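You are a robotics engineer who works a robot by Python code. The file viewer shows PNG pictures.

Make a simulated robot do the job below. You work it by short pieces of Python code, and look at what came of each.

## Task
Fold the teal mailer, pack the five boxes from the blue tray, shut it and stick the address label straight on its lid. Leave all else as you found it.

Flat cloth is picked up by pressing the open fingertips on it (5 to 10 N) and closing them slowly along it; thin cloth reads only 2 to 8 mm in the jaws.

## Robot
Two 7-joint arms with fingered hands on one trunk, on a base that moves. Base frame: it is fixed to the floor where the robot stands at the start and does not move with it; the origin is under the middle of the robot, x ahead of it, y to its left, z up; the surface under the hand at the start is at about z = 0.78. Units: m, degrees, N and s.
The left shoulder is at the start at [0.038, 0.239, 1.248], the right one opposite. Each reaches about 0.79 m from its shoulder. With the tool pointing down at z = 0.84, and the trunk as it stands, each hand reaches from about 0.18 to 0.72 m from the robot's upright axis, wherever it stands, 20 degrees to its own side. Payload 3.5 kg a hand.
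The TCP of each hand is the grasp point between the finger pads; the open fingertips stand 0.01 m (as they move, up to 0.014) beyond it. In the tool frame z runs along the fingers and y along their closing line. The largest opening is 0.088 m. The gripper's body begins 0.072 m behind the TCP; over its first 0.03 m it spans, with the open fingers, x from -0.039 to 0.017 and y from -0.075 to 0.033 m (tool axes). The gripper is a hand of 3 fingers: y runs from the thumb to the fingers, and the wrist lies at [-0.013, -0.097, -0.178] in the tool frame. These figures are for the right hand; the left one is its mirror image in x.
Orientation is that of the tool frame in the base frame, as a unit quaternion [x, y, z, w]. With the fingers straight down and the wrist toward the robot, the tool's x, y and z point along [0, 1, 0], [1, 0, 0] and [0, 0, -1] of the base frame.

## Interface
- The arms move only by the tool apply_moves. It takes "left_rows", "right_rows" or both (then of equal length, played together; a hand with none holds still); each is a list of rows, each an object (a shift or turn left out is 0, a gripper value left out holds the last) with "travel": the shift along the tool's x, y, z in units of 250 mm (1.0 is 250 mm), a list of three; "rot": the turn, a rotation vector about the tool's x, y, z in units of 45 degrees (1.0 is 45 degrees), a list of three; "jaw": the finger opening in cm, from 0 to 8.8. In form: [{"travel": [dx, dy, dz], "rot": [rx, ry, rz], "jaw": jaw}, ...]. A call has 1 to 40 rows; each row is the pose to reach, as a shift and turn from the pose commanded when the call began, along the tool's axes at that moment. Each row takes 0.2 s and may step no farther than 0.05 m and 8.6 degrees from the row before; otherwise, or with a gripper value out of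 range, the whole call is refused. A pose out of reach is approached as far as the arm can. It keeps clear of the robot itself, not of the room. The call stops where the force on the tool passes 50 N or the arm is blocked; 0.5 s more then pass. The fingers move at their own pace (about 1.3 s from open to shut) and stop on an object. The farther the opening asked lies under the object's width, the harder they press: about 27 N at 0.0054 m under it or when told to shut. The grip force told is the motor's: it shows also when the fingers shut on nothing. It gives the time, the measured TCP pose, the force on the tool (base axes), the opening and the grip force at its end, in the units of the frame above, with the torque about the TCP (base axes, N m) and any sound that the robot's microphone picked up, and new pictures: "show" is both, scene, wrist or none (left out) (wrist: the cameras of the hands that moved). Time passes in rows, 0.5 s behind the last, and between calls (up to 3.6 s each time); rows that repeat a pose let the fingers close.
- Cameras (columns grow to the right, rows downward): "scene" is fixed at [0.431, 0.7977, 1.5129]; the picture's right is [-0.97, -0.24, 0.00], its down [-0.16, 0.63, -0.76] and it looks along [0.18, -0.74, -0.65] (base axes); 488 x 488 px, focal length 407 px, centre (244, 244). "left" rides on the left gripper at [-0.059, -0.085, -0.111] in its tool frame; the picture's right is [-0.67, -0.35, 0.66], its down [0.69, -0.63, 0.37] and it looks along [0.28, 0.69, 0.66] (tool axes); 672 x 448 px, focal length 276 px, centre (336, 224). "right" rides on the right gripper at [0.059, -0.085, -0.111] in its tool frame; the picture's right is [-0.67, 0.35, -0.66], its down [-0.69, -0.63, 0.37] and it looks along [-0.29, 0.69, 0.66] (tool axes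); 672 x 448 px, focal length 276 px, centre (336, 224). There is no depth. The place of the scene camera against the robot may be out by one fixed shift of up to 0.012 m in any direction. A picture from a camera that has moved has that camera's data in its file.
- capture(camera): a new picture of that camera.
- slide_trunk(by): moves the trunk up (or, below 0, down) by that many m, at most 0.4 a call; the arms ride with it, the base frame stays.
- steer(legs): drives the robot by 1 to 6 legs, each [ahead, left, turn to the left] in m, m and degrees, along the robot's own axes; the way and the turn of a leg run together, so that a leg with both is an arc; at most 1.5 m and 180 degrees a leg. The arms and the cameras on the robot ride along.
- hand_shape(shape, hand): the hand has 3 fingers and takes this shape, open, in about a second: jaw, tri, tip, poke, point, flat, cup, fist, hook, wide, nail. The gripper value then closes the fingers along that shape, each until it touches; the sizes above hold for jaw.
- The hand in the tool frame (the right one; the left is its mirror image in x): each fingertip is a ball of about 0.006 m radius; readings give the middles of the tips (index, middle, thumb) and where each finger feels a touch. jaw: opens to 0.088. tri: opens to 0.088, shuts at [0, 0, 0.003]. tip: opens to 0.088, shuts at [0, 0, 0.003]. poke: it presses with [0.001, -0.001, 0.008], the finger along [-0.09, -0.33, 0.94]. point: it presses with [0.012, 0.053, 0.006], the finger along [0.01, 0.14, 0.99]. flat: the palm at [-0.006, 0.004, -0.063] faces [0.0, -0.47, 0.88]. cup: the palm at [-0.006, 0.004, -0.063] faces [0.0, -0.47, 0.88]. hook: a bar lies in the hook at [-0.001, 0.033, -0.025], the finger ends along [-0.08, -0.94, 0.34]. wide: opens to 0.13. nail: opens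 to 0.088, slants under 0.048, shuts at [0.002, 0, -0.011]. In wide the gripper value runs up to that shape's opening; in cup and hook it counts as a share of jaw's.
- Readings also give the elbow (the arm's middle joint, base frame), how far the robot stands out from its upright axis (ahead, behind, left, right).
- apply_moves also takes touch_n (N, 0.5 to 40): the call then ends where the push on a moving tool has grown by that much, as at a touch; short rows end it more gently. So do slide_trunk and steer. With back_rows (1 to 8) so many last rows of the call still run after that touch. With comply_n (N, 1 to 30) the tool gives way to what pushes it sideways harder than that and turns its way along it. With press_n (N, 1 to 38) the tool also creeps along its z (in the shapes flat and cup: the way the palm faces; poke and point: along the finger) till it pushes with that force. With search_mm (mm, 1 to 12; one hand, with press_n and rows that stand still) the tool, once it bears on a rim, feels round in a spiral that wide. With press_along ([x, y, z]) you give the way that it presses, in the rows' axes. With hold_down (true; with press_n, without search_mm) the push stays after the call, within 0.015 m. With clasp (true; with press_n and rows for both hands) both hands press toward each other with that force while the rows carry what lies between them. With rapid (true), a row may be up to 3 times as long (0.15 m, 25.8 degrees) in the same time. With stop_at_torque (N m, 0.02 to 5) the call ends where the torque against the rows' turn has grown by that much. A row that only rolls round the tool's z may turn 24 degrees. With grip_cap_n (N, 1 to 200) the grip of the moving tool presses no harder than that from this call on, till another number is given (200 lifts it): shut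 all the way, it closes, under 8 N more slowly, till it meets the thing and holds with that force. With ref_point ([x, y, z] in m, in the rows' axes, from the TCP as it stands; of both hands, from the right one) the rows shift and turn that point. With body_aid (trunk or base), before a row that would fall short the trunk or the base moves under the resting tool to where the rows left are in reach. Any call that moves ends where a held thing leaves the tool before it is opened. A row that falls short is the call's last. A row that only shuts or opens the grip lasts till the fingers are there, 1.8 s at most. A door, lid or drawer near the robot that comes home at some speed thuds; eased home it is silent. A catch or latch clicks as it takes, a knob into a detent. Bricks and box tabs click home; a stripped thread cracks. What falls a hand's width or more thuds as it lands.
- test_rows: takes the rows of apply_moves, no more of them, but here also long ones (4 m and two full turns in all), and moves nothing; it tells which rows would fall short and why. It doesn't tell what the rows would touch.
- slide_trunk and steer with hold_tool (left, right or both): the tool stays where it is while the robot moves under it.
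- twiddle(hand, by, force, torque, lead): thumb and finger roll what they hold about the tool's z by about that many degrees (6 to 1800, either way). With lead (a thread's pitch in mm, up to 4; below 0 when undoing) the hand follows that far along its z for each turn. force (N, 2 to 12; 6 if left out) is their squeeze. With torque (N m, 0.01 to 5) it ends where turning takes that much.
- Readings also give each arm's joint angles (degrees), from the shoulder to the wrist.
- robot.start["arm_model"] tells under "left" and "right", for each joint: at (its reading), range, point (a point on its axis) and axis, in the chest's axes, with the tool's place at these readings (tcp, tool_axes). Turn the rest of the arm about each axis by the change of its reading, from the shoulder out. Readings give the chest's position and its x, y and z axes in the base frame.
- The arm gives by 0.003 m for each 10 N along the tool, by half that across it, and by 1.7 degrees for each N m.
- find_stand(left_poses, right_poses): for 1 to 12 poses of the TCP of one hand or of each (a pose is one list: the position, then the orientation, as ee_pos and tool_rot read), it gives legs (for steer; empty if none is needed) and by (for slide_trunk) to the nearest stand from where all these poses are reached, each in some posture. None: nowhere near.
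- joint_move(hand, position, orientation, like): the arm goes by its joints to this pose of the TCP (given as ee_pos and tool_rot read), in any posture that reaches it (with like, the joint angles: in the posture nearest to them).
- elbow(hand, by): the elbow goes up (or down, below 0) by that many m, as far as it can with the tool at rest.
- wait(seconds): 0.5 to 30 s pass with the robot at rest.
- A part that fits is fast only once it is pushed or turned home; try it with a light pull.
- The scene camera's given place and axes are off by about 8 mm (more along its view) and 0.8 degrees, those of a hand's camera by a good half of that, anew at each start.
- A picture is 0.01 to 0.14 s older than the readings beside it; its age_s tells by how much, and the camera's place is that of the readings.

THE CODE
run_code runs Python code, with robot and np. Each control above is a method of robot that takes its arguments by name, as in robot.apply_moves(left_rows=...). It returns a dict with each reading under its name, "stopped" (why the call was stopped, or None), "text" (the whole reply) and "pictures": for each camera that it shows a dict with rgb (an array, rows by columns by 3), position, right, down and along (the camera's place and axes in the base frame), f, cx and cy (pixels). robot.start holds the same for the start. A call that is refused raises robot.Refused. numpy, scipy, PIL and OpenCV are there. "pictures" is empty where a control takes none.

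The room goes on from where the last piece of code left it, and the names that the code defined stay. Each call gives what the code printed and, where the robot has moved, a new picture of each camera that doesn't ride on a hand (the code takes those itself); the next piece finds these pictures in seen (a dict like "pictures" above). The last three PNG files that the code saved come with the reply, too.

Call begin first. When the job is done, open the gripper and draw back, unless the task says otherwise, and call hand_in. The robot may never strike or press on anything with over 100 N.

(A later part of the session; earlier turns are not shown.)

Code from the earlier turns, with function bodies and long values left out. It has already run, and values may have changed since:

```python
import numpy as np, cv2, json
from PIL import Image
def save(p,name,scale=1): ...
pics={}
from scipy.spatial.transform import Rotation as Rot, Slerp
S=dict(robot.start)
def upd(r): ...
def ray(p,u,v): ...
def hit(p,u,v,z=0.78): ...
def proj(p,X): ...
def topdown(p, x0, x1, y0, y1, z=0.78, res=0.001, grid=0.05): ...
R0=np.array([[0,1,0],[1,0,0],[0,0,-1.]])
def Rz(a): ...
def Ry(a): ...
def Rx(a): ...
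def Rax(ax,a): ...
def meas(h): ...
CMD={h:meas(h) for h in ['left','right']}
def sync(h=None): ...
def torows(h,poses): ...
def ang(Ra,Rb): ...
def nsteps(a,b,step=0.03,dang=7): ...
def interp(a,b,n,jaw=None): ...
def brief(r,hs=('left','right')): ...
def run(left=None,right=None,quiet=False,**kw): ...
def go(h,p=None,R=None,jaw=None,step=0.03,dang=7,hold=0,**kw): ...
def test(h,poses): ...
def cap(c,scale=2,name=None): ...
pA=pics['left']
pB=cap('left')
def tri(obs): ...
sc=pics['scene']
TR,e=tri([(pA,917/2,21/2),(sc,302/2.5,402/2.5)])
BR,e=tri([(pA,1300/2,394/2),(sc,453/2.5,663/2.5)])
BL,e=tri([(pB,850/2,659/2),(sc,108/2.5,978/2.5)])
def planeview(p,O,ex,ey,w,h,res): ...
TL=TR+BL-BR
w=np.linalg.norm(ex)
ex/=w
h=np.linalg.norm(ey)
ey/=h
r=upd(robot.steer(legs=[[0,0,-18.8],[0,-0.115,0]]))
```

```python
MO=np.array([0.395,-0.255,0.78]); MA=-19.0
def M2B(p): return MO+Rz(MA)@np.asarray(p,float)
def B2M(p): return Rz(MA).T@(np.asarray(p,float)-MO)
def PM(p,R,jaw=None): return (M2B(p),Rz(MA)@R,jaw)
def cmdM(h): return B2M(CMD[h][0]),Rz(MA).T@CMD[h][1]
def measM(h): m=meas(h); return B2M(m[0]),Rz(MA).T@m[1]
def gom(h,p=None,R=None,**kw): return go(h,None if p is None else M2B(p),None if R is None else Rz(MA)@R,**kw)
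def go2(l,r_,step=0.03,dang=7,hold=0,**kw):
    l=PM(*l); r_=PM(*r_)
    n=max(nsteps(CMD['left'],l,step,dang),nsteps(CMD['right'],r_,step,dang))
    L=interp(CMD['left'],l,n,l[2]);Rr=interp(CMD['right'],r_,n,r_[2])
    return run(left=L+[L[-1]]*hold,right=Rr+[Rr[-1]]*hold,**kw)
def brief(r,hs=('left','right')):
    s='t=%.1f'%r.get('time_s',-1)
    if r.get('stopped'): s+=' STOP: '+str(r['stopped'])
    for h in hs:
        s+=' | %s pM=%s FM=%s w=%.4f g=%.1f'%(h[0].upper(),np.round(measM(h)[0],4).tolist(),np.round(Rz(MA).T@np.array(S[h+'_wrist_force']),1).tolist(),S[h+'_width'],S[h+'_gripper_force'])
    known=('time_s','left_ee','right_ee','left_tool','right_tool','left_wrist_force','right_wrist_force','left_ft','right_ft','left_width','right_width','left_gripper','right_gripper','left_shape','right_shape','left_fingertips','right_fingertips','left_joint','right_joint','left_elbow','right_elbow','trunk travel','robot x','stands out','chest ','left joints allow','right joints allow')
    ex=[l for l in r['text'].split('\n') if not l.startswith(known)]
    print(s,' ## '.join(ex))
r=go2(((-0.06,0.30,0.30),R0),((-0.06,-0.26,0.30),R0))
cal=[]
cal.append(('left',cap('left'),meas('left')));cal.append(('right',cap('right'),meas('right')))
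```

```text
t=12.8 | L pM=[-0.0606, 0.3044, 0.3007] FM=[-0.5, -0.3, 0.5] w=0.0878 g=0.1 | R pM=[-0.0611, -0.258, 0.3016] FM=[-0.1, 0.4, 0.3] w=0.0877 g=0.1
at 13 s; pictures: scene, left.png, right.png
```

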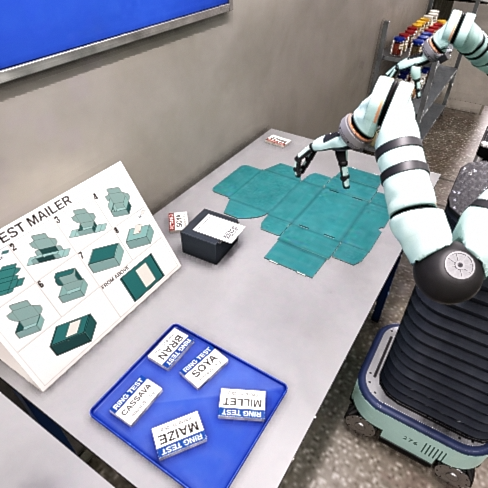

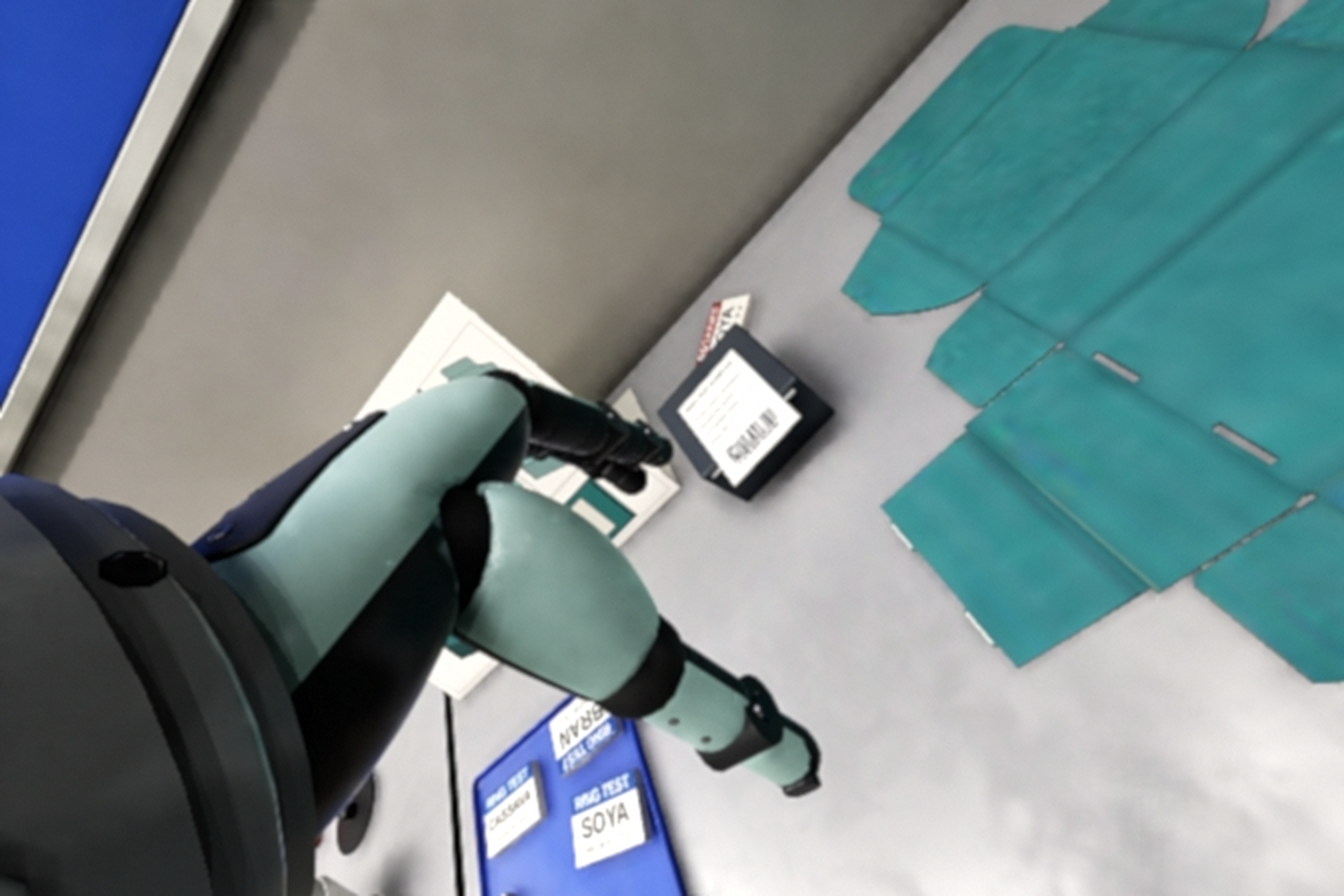

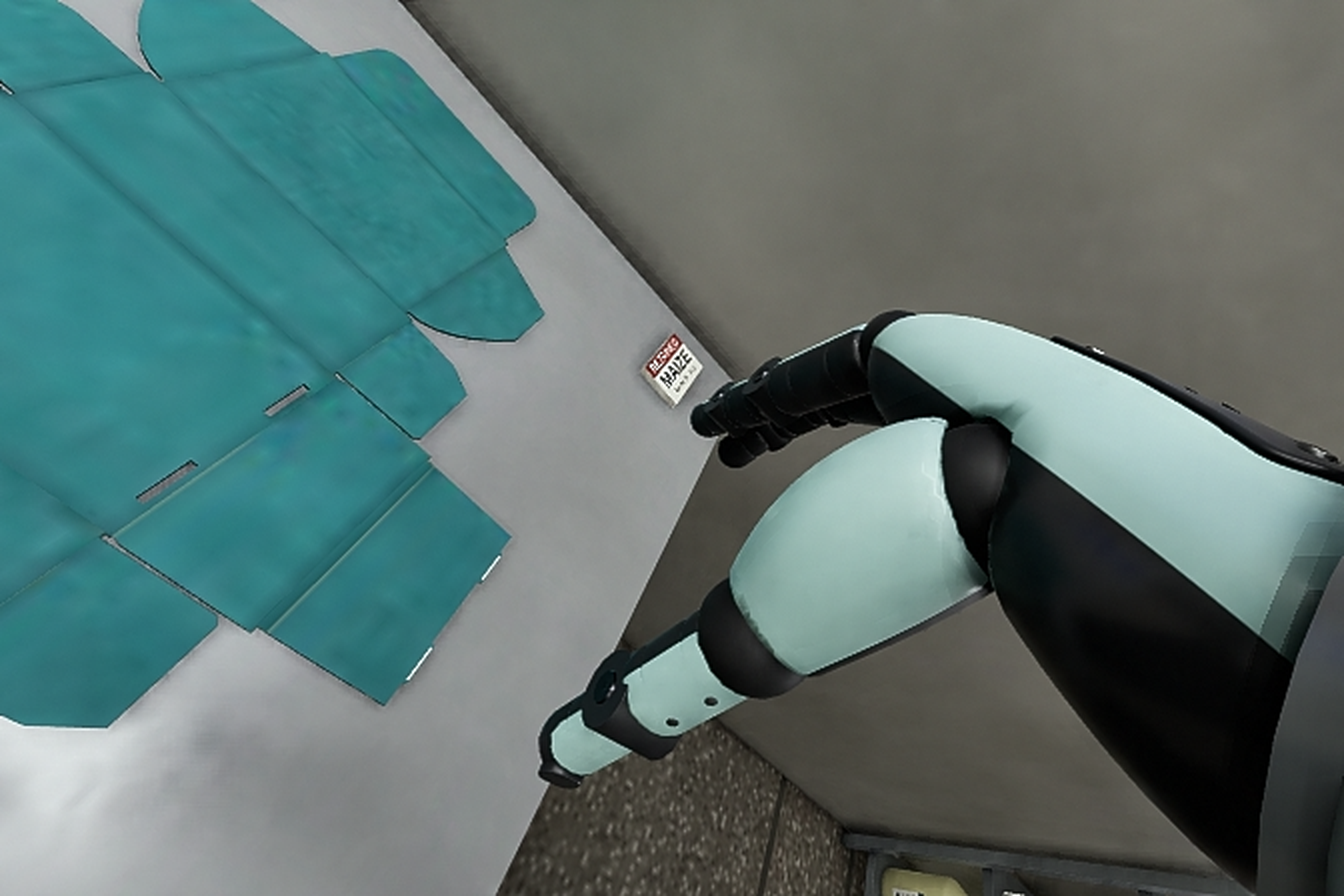

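```python
r=go2(((-0.02,0.13,0.28),Ry(25)@R0),((-0.02,-0.13,0.28),Ry(25)@R0),hold=2)
cal.append(('left',cap('left',name='l1.png'),meas('left')));cal.append(('right',cap('right',name='r1.png'),meas('right')))
print(S['left_joint angles'],S['right_joint angles'])
```

```text
t=14.8 | L pM=[-0.0213, 0.1342, 0.2803] FM=[0.4, 0.0, 0.3] w=0.0878 g=0.1 | R pM=[-0.0209, -0.1261, 0.2821] FM=[0.7, -0.1, -0.2] w=0.0877 g=0.0 left_mean force: [0.53, -0.2, -0.01] ## right_mean force: [0.49, 0.11, -0.23]
[61.5, 45.2, -42.4, 109.4, 116.2, -134.2, 113.9] [64.6, 44.0, -45.7, 108.4, 116.0, -132.8, 115.5]
at 15 s; pictures: scene, l1.png, r1.png
```

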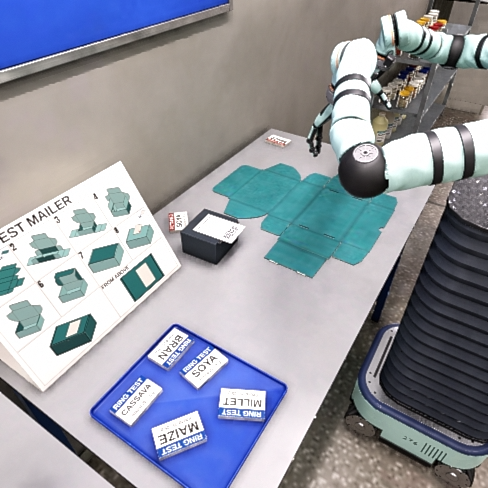

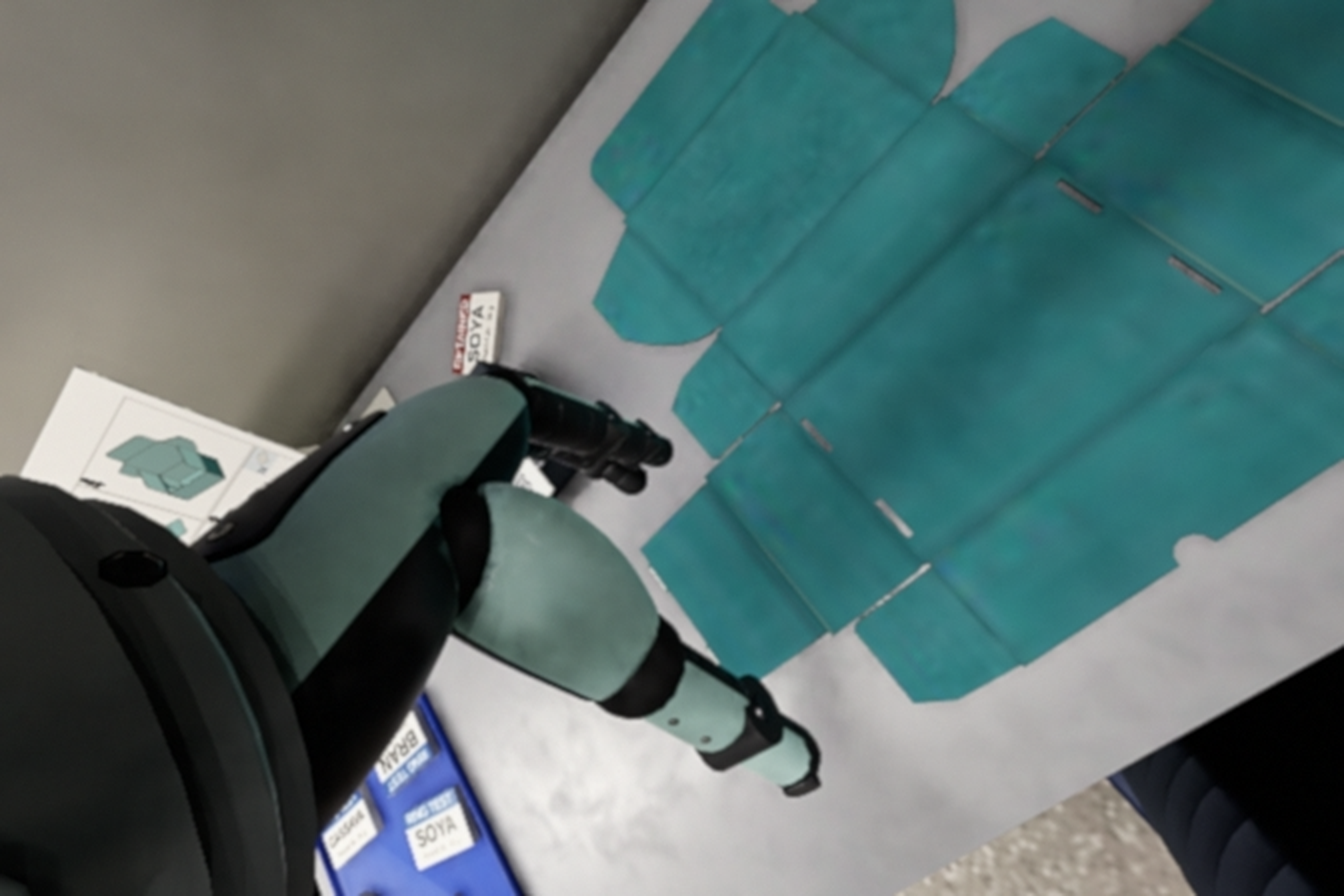

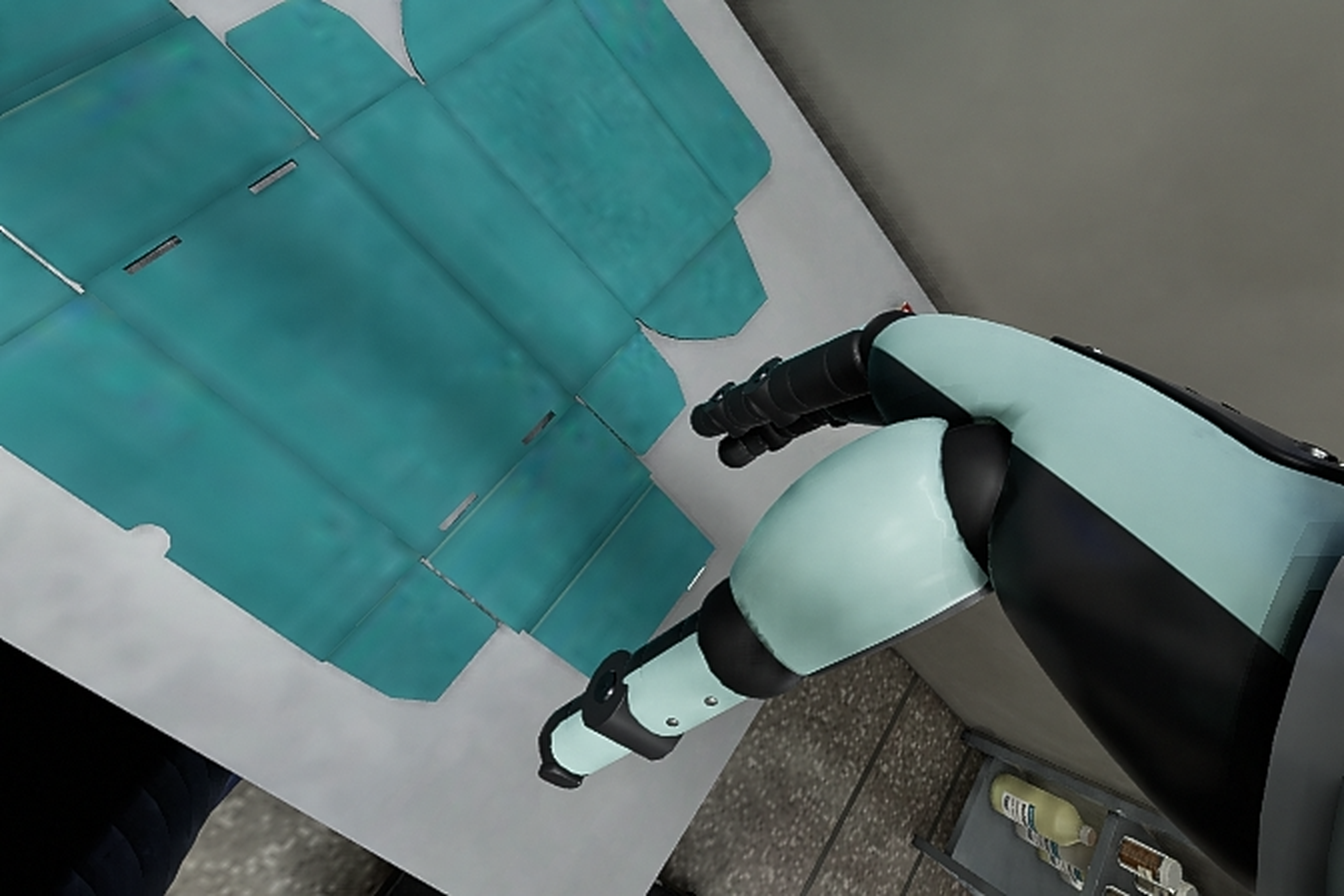

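```python
sync()
r=go2(((-0.13,0.30,0.06),R0,0.0),((-0.14,-0.28,0.06),R0,0.0),hold=3)
print(S['robot x, y, heading'],S['chest position'],S['left_fingertips'])
sync()
cal.append(('left',cap('left',name='l1.png'),meas('left')));cal.append(('right',cap('right',name='r1.png'),meas('right')))
r=gom('left',(-0.13,0.30,-0.02),step=0.004,touch_n=2)
print(r['text'])
```

```text
t=18.6 | L pM=[-0.1266, 0.2981, 0.0603] FM=[-0.5, 0.5, 0.0] w=0.0002 g=27.2 | R pM=[-0.1415, -0.2804, 0.0579] FM=[-0.5, 0.2, 0.9] w=0.0000 g=26.4 left_mean force: [0.0, 0.03, 0.1] ## right_mean force: [-0.13, -0.03, -0.01]
[-0.0389, -0.1088, -19.0] [-0.0508, -0.1076, 1.2446] [[-0.0051, 0.0007, 0.0037], [0.0093, 0.0008, 0.0034], [0.001, -0.0039, 0.0021]]
t=23.2 STOP: stopped in row 15 (left hand): the force on the tool changed by as much as was asked; the commanded pose now lies on the row's line, as far along as the tool got | L pM=[-0.132, 0.2991, 0.0087] FM=[0.4, 1.0, -0.3] w=0.0002 g=26.9 stopped in row 15 (left hand): the force on the tool changed by as much as was asked; the commanded pose now lies on the row's line, as far along as the tool got
time_s: 23.2
left_ee_pos: [0.3676, 0.0708, 0.7887]
left_tool_rot: [0.815, 0.579, -0.001, -0.001]
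left_wrist_force: [0.7, 0.8, -0.3]
left_ft_torque: [0.03, 0.03, -0.03]
left_width: 0.0002
left_gripper_force: 26.9
left_shape: jaw
left_fingertips: [[-0.0044, -0.0025, 0.0016], [0.0097, 0.0014, 0.0022], [0.0018, 0.0014, -0.0001]]
left_joint angles: [-10.2, 49.8, -26.0, 117.6, 26.3, -59.9, 61.8]
left_elbow: [0.1038, 0.33, 1.0417]
right_ee_pos: [0.17, -0.474, 0.8379]
right_tool_rot: [0.813, 0.583, 0.002, -0.002]
right_wrist_force: [0.0, 0.1, -0.1]
right_ft_torque: [0.04, -0.02, -0.02]
right_width: 0.0
right_gripper_force: 26.8
right_shape: jaw
right_fingertips: [[0.0055, -0.0011, 0.0019], [-0.009, -0.0005, 0.0015], [-0.0003, 0.0015, -0.0006]]
right_joint angles: [-6.2, 57.0, -31.6, 129.5, 28.8, -71.5, 76.4]
right_elbow: [-0.1836, -0.5724, 1.068]
left joints allow a turn about the tool's z of: [50.0, -90.0]
trunk travel left (down, up): [-0.32, 0.135]
robot x, y, heading: [-0.0388, -0.1088, -19.0]
stands out: [0.362, 0.265, 0.541, 0.562]
chest position: [-0.0506, -0.1075, 1.2446]
chest axes: [[0.9445, -0.3245, -0.0503], [0.3249, 0.9457, -0.0001], [0.0477, -0.0162, 0.9987]]
stopped in row 15 (left hand): the force on the tool changed by as much as was asked; the commanded pose now lies on the row's line, as far along as the tool got
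at 23 s; pictures: scene, l1.png, r1.png
```

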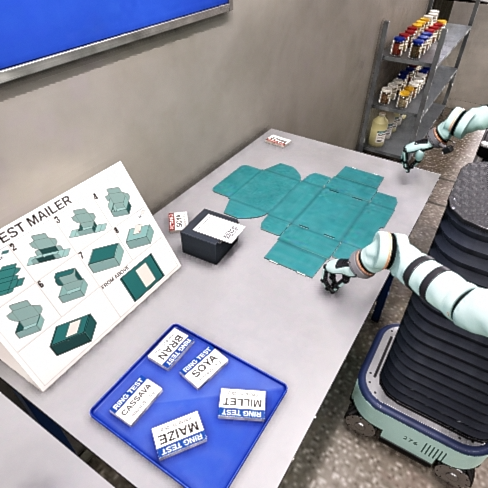

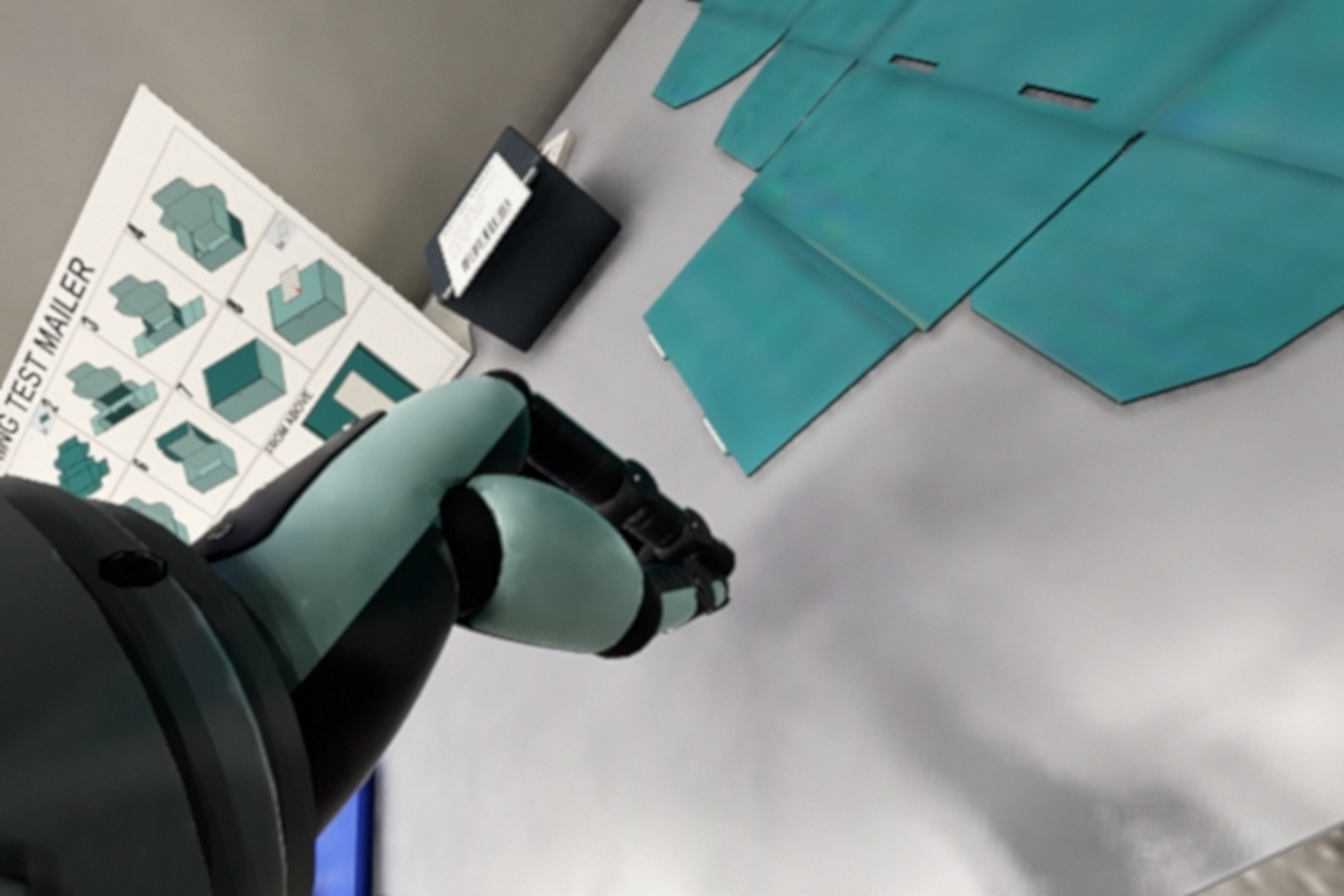

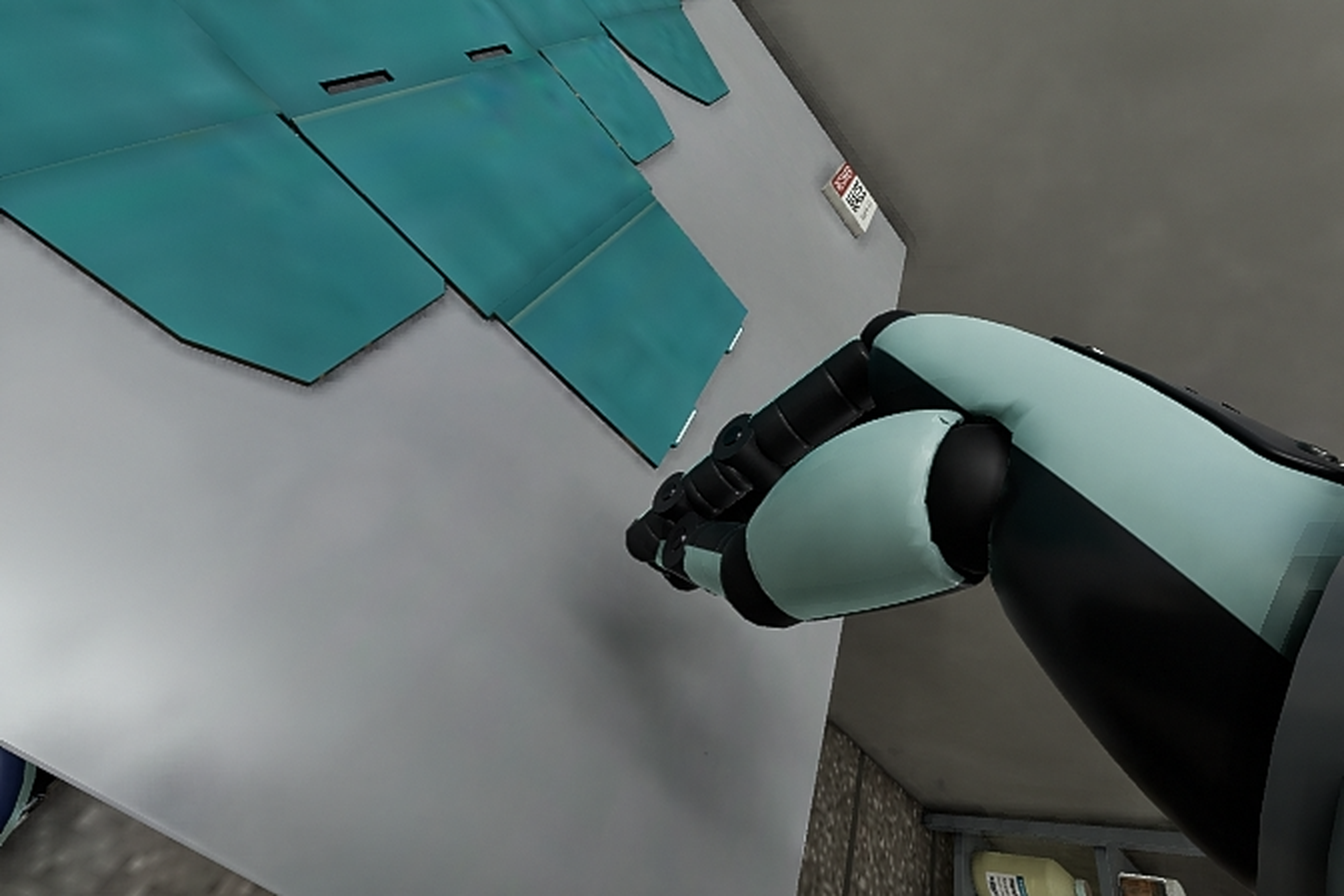

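```python
r=upd(robot.wait(seconds=1.0)); brief(r)
r=run(left=[CMD['left']]*6,press_n=3); print(S['left_fingertips'])
r=gom('left',(-0.13,0.30,0.05)); r=upd(robot.wait(seconds=1.0)); brief(r)
r=gom('right',(-0.14,-0.28,0.02)); 
r=gom('right',(-0.14,-0.28,-0.01),step=0.002,touch_n=3)
r=run(right=[CMD['right']]*6,press_n=3); print(S['right_fingertips'])
r=gom('right',(-0.14,-0.28,0.05)); r=upd(robot.wait(seconds=1.0)); brief(r)
```

```text
t=24.2 | L pM=[-0.1317, 0.299, 0.0086] FM=[0.0, -0.3, -0.3] w=0.0002 g=27.0 | R pM=[-0.1417, -0.2805, 0.0579] FM=[-0.3, 0.9, -1.1] w=0.0000 g=26.9 left_mean force: [0.01, 0.1, 0.27] ## right_mean force: [0.2, -0.41, 0.42]
t=25.6 | L pM=[-0.1314, 0.2989, 0.0082] FM=[-0.0, 1.0, 3.9] w=0.0002 g=26.9 left_mean force: [0.05, 0.14, 2.31] ## right_mean force: [0.0, 0.03, 0.09]
[[-0.0044, -0.0025, 0.0016], [0.0097, 0.0014, 0.0022], [0.0018, 0.0014, -0.0001]]
t=26.5 | L pM=[-0.1283, 0.3014, 0.0491] FM=[-0.4, -0.6, -0.4] w=0.0002 g=26.5 
t=27.5 | L pM=[-0.1281, 0.3015, 0.0489] FM=[0.6, 0.1, 1.2] w=0.0002 g=26.8 | R pM=[-0.1416, -0.2804, 0.0579] FM=[-0.4, 0.6, 0.1] w=0.0000 g=27.0 left_mean force: [-0.06, -0.07, 0.02] ## right_mean force: [-0.11, -0.1, -0.14]
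t=28.3 | R pM=[-0.1411, -0.2807, 0.0199] FM=[-0.1, -0.0, 0.2] w=0.0000 g=27.3 
t=30.3 STOP: stopped in row 8 (right hand): the force on the tool changed by as much as was asked; the commanded pose now lies on the row's line, as far along as the tool got | R pM=[-0.1397, -0.2796, 0.0087] FM=[-0.3, 0.4, 1.0] w=0.0000 g=27.0 stopped in row 8 (right hand): the force on the tool changed by as much as was asked; the commanded pose now lies on the row's line, as far along as the tool got
t=31.7 | R pM=[-0.1395, -0.2795, 0.0086] FM=[-0.4, -0.6, 3.3] w=0.0000 g=26.8 left_mean force: [-0.02, 0.19, -0.05] ## right_mean force: [-0.48, -0.04, 2.71]
[[0.0055, -0.0011, 0.0019], [-0.009, -0.0005, 0.0015], [-0.0003, 0.0015, -0.0006]]
t=32.7 | R pM=[-0.1406, -0.2807, 0.0496] FM=[-0.3, -0.5, 0.5] w=0.0000 g=27.4 
t=33.7 | L pM=[-0.1282, 0.3015, 0.0489] FM=[0.0, -0.4, 0.1] w=0.0002 g=26.8 | R pM=[-0.1405, -0.2805, 0.0495] FM=[-0.1, -1.1, -0.4] w=0.0000 g=26.8 left_mean force: [-0.23, -0.04, 0.12] ## right_mean force: [-0.05, 0.06, -0.32]
at 34 s; pictures: scene
```

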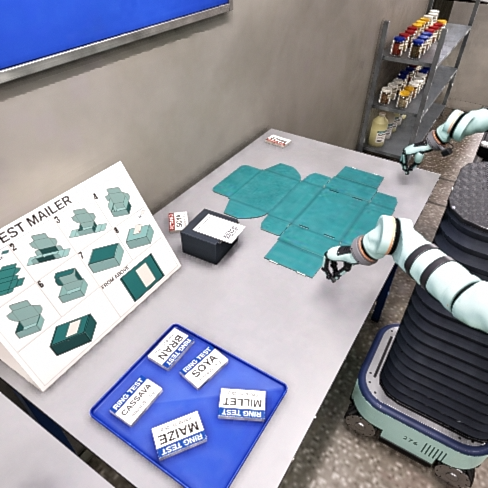

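```python
from scipy.optimize import least_squares
obs={0:dict(SLb=(883,507),SLf=(1018,666),LSb=(1116,367),LSf=(1246,444),LwA=(842,290),LwB=(873,314),Lbe=(926,366)),
1:dict(SRb=(511,538),SRf=(385,705),RSb=(287,401),RSf=(167,482),RwA=(543,315),RwB=(516,341),Rbe=(466,395),Rfe=(108,726)),
2:dict(SLb=(642,550),LSb=(816,435),LSf=(894,518),RSb=(1080,196),RSf=(1195,274),LwA=(594,301),LwB=(621,340),Lbe=(672,409),Rbe=(1053,17),Lfe=(916,701),Lfe2=(959,698)),
3:dict(LSb=(273,177),LSf=(152,255),RSb=(539,428),RSf=(459,512),SRb=(714,548),RwA=(767,298),RwB=(737,335),Rbe=(685,405),Rfe=(437,700),Rfe2=(392,696)),
4:dict(SLb=(644,319),SLf=(750,474),LSb=(914,65),LSf=(1058,97),LwA=(653,94),LwB=(676,107),Lbe=(715,144),Lfe=(1123,402),Lfe2=(1256,362)),
5:dict(SRb=(747,312),SRf=(657,465),RSb=(489,52),RSf=(357,82),RwA=(729,92),RwB=(709,103),Rbe=(674,138),Rfe=(309,383),Rfe2=(182,340))}
names=sorted({k for o in obs.values() for k in o})
def corr(p,c):
    Rc=np.stack([p['right'],p['down'],p['along']],1)
    q=dict(p); q['position']=p['position']+Rc@c[:3]
    Rn=Rc@Rot.from_rotvec(c[3:6]).as_matrix(); q['right'],q['down'],q['along']=Rn.T
    return q
X0=[]
for n in names:
    i=[i for i in obs if n in obs[i]][0]; X0.append(hit(cal[i][1],obs[i][n][0]/2,obs[i][n][1]/2,0.783))
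X0=np.array(X0)
def res(x):
    c={'left':x[:6],'right':x[6:12]}; X=x[12:].reshape(-1,3); out=[]
    for i,o in obs.items():
        q=corr(cal[i][1],c[cal[i][0]])
        for n,uv in o.items(): out+=list((proj(q,X[names.index(n)])-np.array(uv)/2)/0.7)
    for h in c: out+=list(c[h][:3]/0.004)+list(c[h][3:]/0.008)
    out+=list((X[:,2]-0.783)/0.0015)
    return np.array(out)
s=least_squares(res,np.r_[np.zeros(12),X0.ravel()])
print(np.round(s.x[:12],4),np.sqrt(np.mean(s.fun**2)))
X=s.x[12:].reshape(-1,3)
for n,x in zip(names,X): print(n,np.round(B2M(x),4))
CC={'left':s.x[:6],'right':s.x[6:12],'scene':np.zeros(6)}
sc=cap('scene',0)
Image.fromarray(sc['rgb'][120:300,190:420]).resize((230*6,180*6),Image.LANCZOS).save('a.png')
```

```text
[-0.0063 -0.0088 -0.0045 -0.0008  0.0007 -0.0043 -0.0043 -0.0029  0.0072
 -0.0105  0.0014  0.0049] 0.6442375467908026
LSb [0.0451 0.1119 0.0025]
LSf [-0.0361  0.1125  0.0036]
Lbe [0.1466 0.1855 0.0025]
Lfe [-0.1352  0.1874  0.0017]
Lfe2 [-0.1478  0.1632  0.0019]
LwA [0.2815 0.1776 0.0021]
LwB [0.2292 0.1788 0.003 ]
RSb [ 0.0439 -0.1114  0.0027]
RSf [-0.0371 -0.1104  0.0025]
Rbe [ 0.1442 -0.1876  0.002 ]
Rfe [-0.1386 -0.1843  0.0018]
Rfe2 [-0.1511 -0.1594  0.0016]
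RwA [ 0.2782 -0.1838  0.0024]
RwB [ 0.2268 -0.1833  0.0031]
SLb [0.0747 0.2876 0.0024]
SLf [-0.0643  0.2878  0.0026]
SRb [ 0.0708 -0.2892  0.0028]
SRf [-0.0696 -0.2869  0.0031]
at 34 s; pictures: a.png
```

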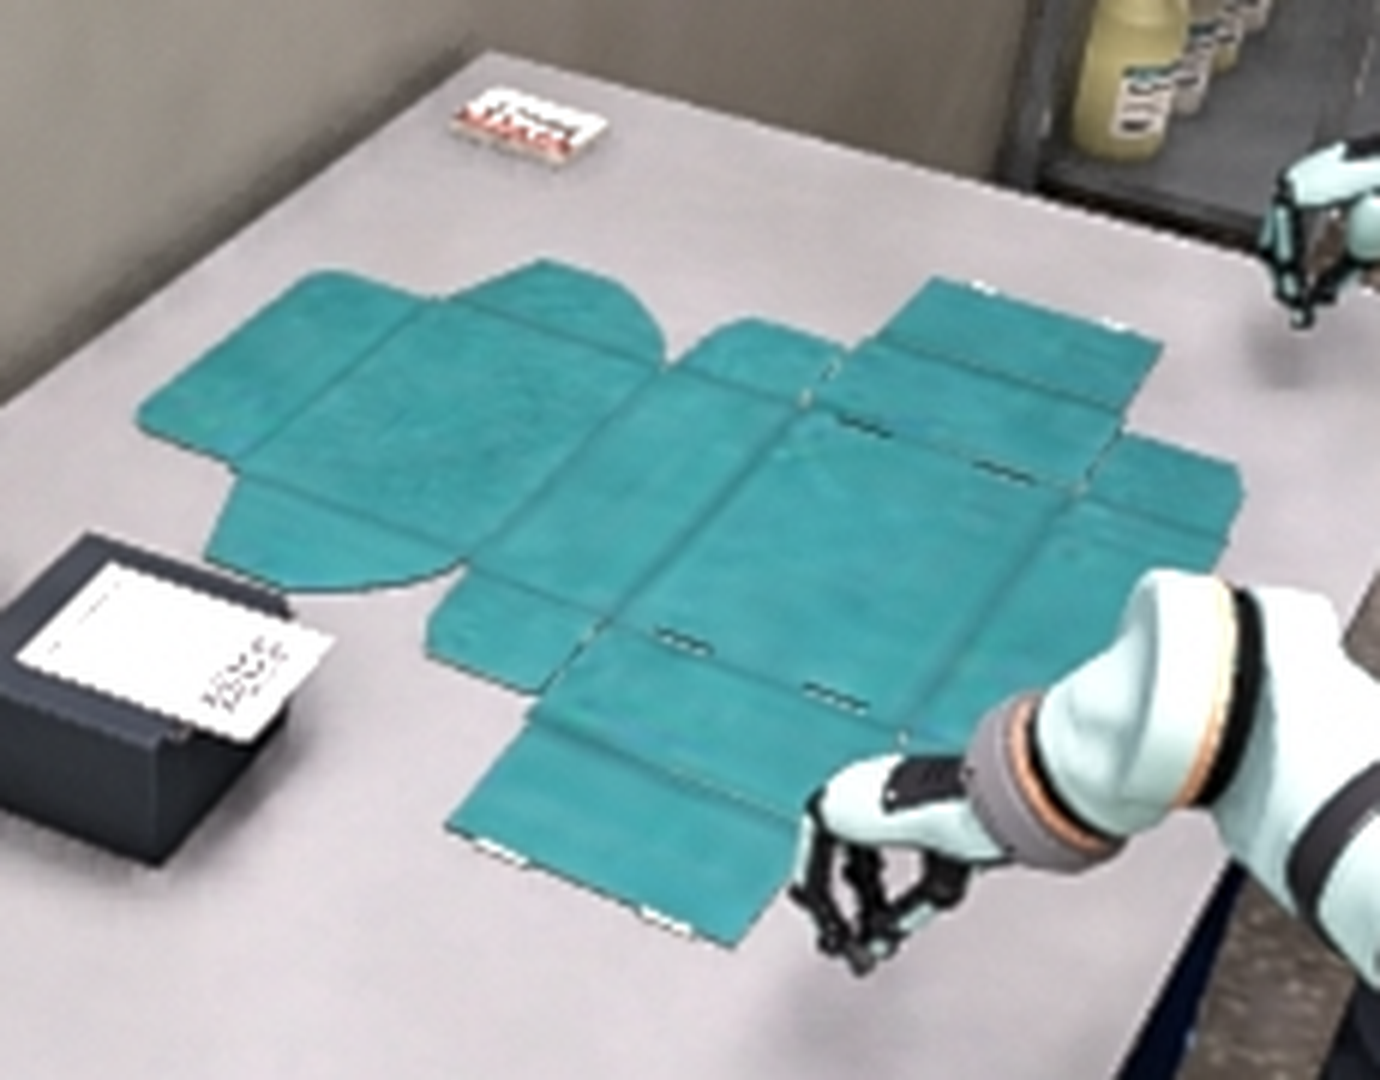

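```python
so=dict(SLb=(445,826),SLf=(735,947),LSb=(684,640),LSf=(835,696),RSb=(865,425),RSf=(1005,472),SRb=(936,278),SRf=(1163,344),LwA=(204,553),RwA=(545,259),Lbe=(426,625))
so={k:(190+u/6,120+v/6) for k,(u,v) in so.items()}
tipobs={'right':[([0.0054,0.0486,0.0028],(708,421)),([-0.0084,0.0499,0.0022],(736,452))],'left':[([-0.0056,0.0491,0.0023],(655,452)),([0.0086,0.05,0.0027],(629,479))]}
def res(x):
    c={'left':x[:6],'right':x[6:12],'scene':x[12:18]}; X=x[18:].reshape(-1,3); out=[]
    for i,o in obs.items():
        q=corr(cal[i][1],c[cal[i][0]])
        for n,uv in o.items(): out+=list((proj(q,X[names.index(n)])-np.array(uv)/2)/0.7)
    q=corr(sc,c['scene'])
    for n,uv in so.items(): out+=list((proj(q,X[names.index(n)])-np.array(uv))/0.5)
    for i in (0,1):
        h=cal[i][0]; q=corr(cal[i][1],c[h]); p,R=cal[i][2]
        for t,uv in tipobs[h]: out+=list((proj(q,p+R@np.array(t))-np.array(uv)/2)/1.5)
    for h in c: out+=list(c[h][:3]/(0.008 if h=='scene' else 0.004))+list(c[h][3:]/0.009)
    out+=list((X[:,2]-0.783)/0.001)
    return np.array(out)
s=least_squares(res,np.r_[np.zeros(18),X0.ravel()])
print(np.round(s.x[:18],4),np.sqrt(np.mean(s.fun**2)))
print(np.round(s.fun[-18-18-8:-36],1))
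X=s.x[18:].reshape(-1,3)
for n,x in zip(names,X): print(n,np.round(B2M(x),4))
CC={'left':s.x[:6],'right':s.x[6:12],'scene':s.x[12:18]}
def cap(c,scale=2,name=None):
    p=corr(robot.capture(camera=c)['pictures'][c],CC[c]); pics[c]=p
    if scale: save(p,name or c+'.png',scale)
    return p
def topM(p,x0=-0.2,x1=0.42,y0=-0.33,y1=0.33,z=0.003,res=0.0005,grid=0.02):
    xs=np.arange(x1,x0,-res); ys=np.arange(y1,y0,-res)
    Y,X=np.meshgrid(ys,xs)
    P=MO+np.stack([X,Y,np.full_like(X,z)],-1)@Rz(MA).T
    uv=proj(p,P).astype(np.float32)-0.5
    im=cv2.remap(p['rgb'],uv[...,0],uv[...,1],cv2.INTER_CUBIC)
    im[((P-p['position'])@p['along'])<=0]=0
    im=np.ascontiguousarray(im)
    if grid:
        for x in np.arange(np.ceil(x0/grid)*grid,x1,grid):
            r=int(round((x1-x)/res)); cv2.putText(im,'%d'%round(x*1000),(2,r+4),0,0.4,(255,0,0),1)
            for y in np.arange(np.ceil(y0/grid)*grid,y1,grid):
                c=int(round((y1-y)/res)); cv2.drawMarker(im,(c,r),(255,0,0),cv2.MARKER_CROSS,3,1)
        for y in np.arange(np.ceil(y0/grid)*grid,y1,grid):
            c=int(round((y1-y)/res)); cv2.putText(im,'%d'%round(y*1000),(c-14,12),0,0.35,(255,0,0),1)
    return im
Image.fromarray(topM(corr(cal[3][1],CC['right']))).save('a.png')
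Image.fromarray(topM(corr(cal[2][1],CC['left']))).save('b.png')
```

```text
[-0.0043 -0.0094 -0.0059 -0.001  -0.     -0.0048 -0.0037 -0.0019  0.0073
 -0.0122  0.0019  0.0047 -0.0013 -0.006   0.0067  0.0033  0.0149 -0.0003] 0.8639608007055503
[ 0.8 -0.1  0.4 -0.3 -1.   0.9 -0.3 -0.7]
LSb [0.0441 0.11   0.0026]
LSf [-0.037   0.1105  0.0034]
Lbe [0.1456 0.183  0.0039]
Lfe [-0.1364  0.1854  0.0022]
Lfe2 [-0.1489  0.1613  0.0023]
LwA [0.2803 0.176  0.0023]
LwB [0.2285 0.177  0.003 ]
RSb [ 0.0429 -0.1134  0.0029]
RSf [-0.038  -0.1122  0.0028]
Rbe [ 0.1433 -0.1895  0.0022]
Rfe [-0.1393 -0.1858  0.0023]
Rfe2 [-0.1519 -0.161   0.0022]
RwA [ 0.2775 -0.1855  0.0021]
RwB [ 0.2259 -0.1852  0.0029]
SLb [0.0741 0.2862 0.002 ]
SLf [-0.0655  0.2861  0.0022]
SRb [ 0.07   -0.2908  0.0026]
SRf [-0.07   -0.2884  0.0029]
at 34 s; pictures: a.png, b.png
```

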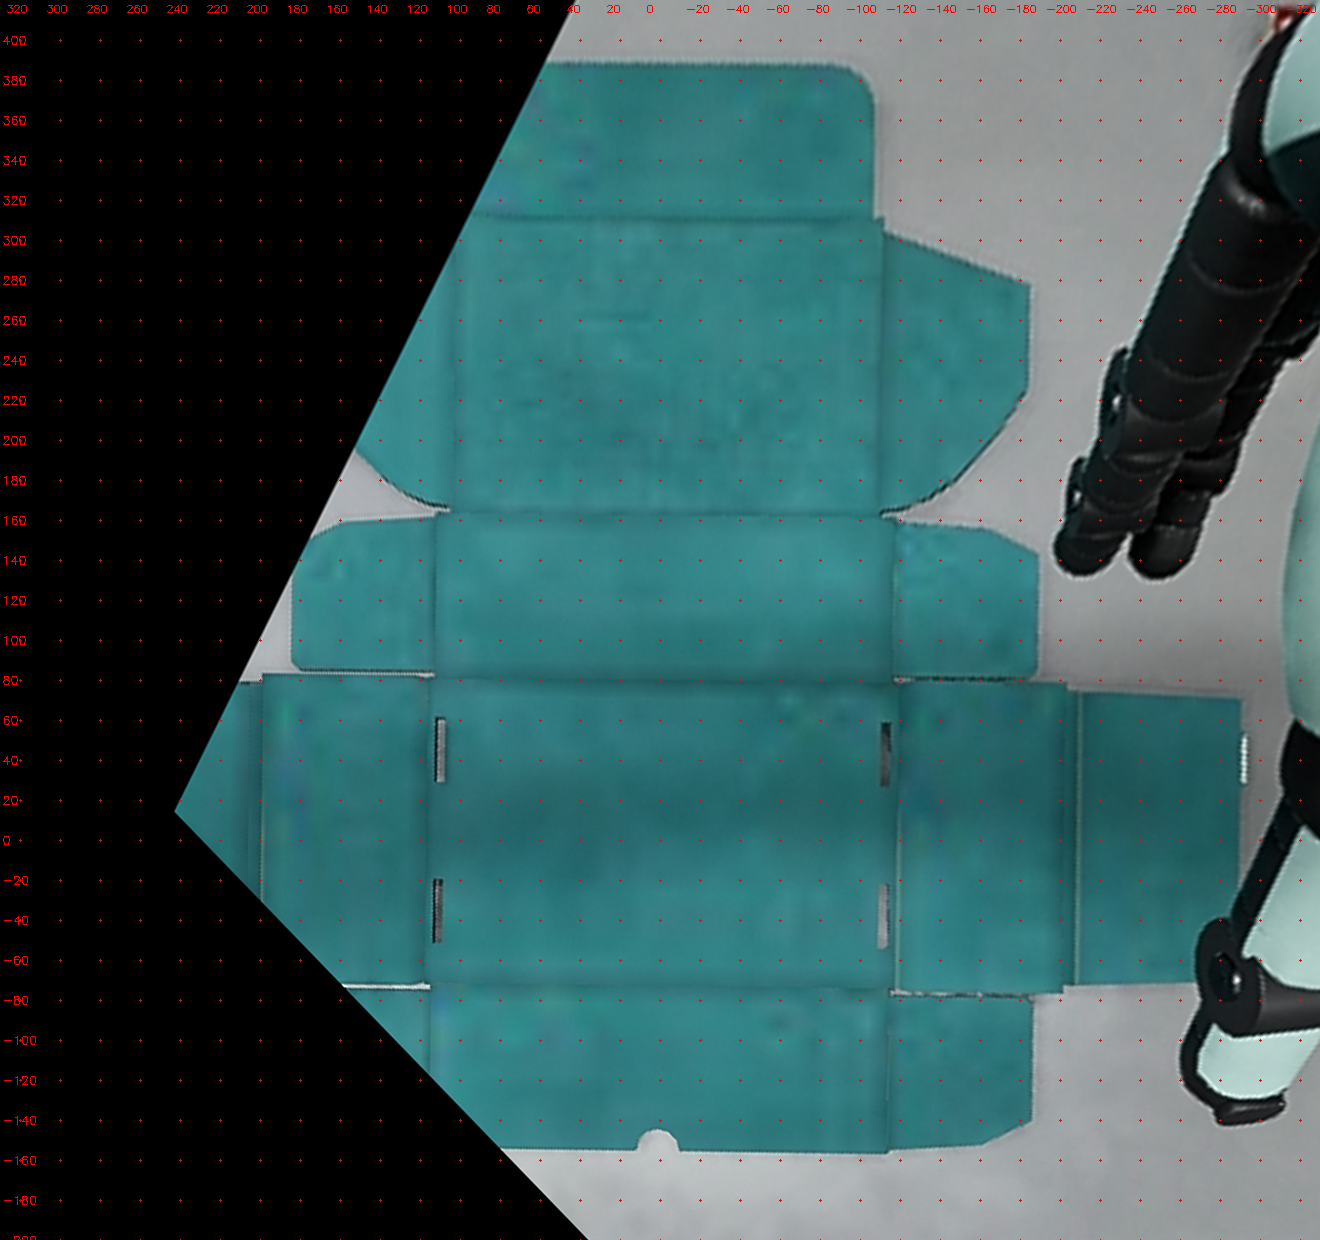

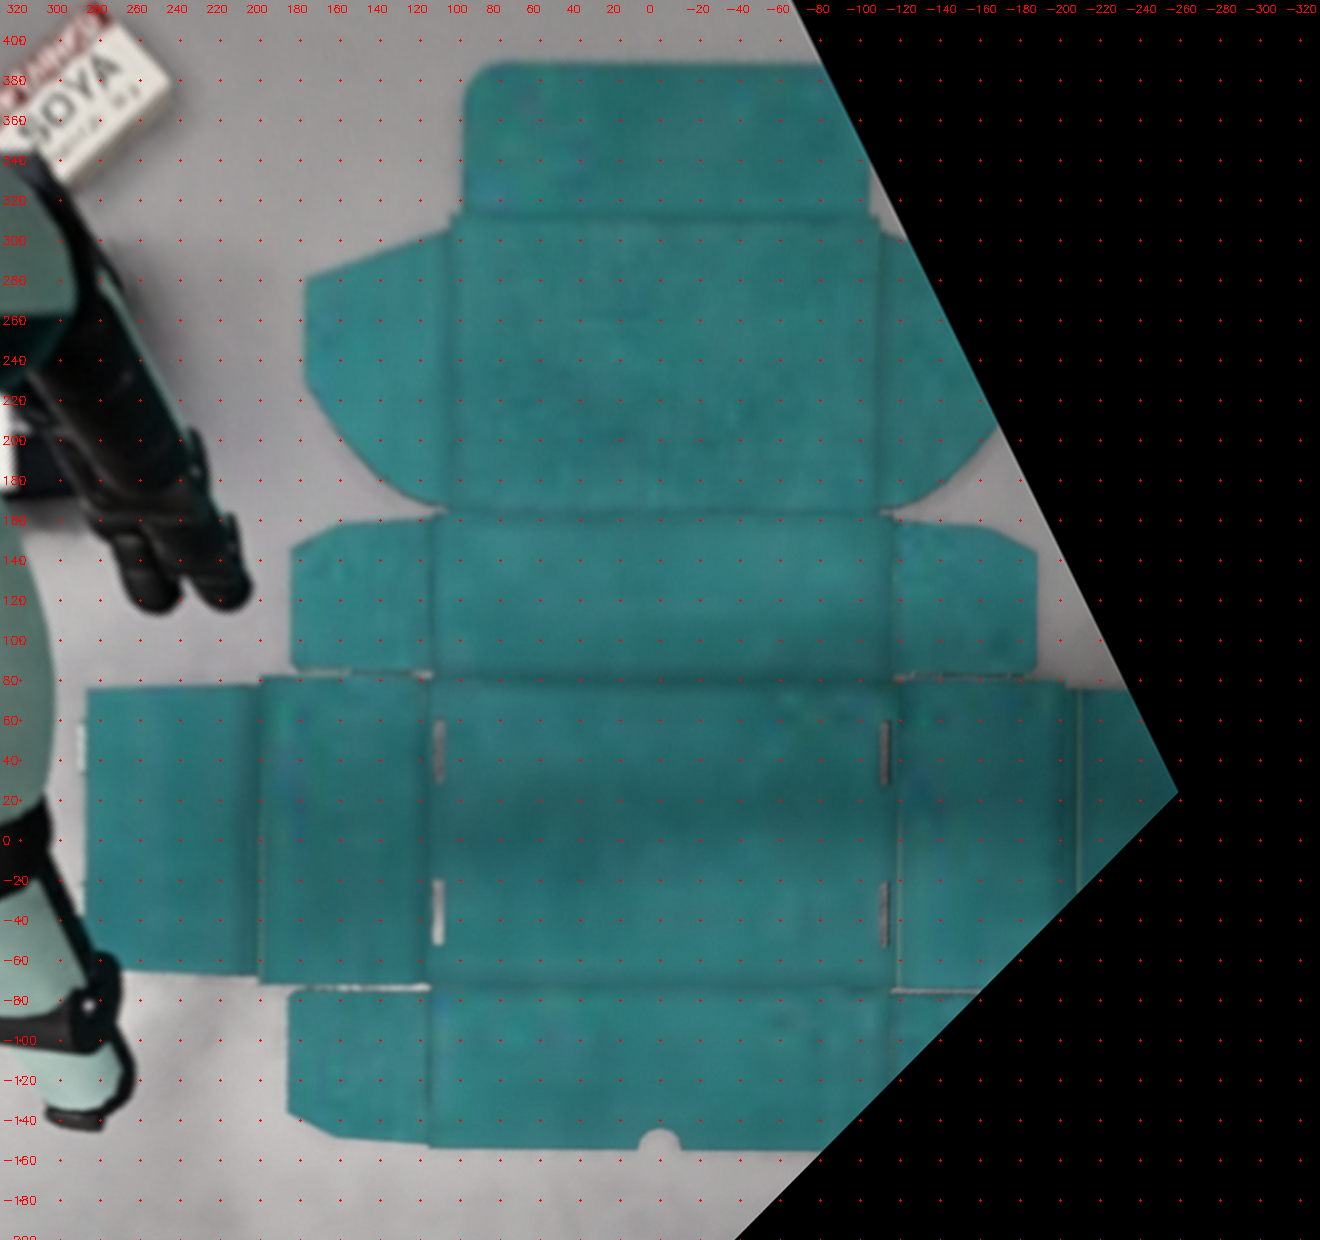

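```python
MO=M2B((0.003,-0.0013,0.0005)); MA=-19.55
r=go2(((-0.02,0.06,0.15),R0,8.8),((-0.10,-0.16,0.16),Rz(45)@Ry(-25)@R0,8.8))
r=upd(robot.hand_shape(shape='nail',hand='left')); print(r['text'])
r=gom('left',jaw=4.0,hold=3); print(S['left_fingertips'])
p=cap('right'); p=cap('left')
```

```text
t=36.7 | L pM=[-0.0198, 0.0602, 0.1473] FM=[0.8, -0.0, 0.6] w=0.0803 g=0.2 | R pM=[-0.0981, -0.1618, 0.1606] FM=[-0.1, 0.4, -0.6] w=0.0878 g=0.0 
time_s: 37.7
left_ee_pos: [0.3988, -0.1936, 0.9278]
left_tool_rot: [0.818, 0.575, -0.003, 0.0]
left_wrist_force: [-0.3, 0.0, 0.4]
left_ft_torque: [0.01, -0.03, 0.01]
left_width: 0.0816
left_gripper_force: 0.0
left_shape: nail
left_fingertips: [[-0.0007, 0.0491, 0.0028], [0.0071, -0.0031, -0.0346], [0.0001, -0.0496, 0.0009]]
left_joint angles: [26.8, 13.0, -34.7, 112.8, 39.7, -117.7, 82.9]
left_elbow: [0.2213, 0.0952, 0.9823]
right_ee_pos: [0.2507, -0.3767, 0.9412]
right_tool_rot: [0.523, 0.825, 0.183, 0.115]
right_wrist_force: [-0.4, 0.8, 0.6]
right_ft_torque: [-0.01, -0.03, 0.0]
right_width: 0.0878
right_gripper_force: 0.0
right_shape: jaw
right_fingertips: [[0.0045, 0.0487, 0.0021], [-0.0096, 0.0501, 0.0027], [-0.0003, -0.0497, 0.0009]]
right_joint angles: [11.6, 67.5, -42.6, 132.7, 26.8, -28.9, 43.2]
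right_elbow: [-0.123, -0.6198, 1.1177]
trunk travel left (down, up): [-0.32, 0.135]
robot x, y, heading: [-0.0388, -0.1088, -19.0]
stands out: [0.496, 0.265, 0.345, 0.581]
chest position: [-0.0512, -0.1076, 1.2443]
chest axes: [[0.9445, -0.3245, -0.0513], [0.3249, 0.9457, 0.001], [0.0482, -0.0176, 0.9987]]
t=39.5 | L pM=[-0.02, 0.0604, 0.1473] FM=[0.4, 0.9, 0.4] w=0.0410 g=0.1 left_mean force: [0.01, -0.01, -0.08] ## right_mean force: [0.08, -0.07, -0.07]
[[0.0006, 0.0259, -0.0104], [0.0067, -0.0029, -0.0401], [-0.0003, -0.0271, -0.0124]]
at 40 s; pictures: scene, right.png, left.png
```

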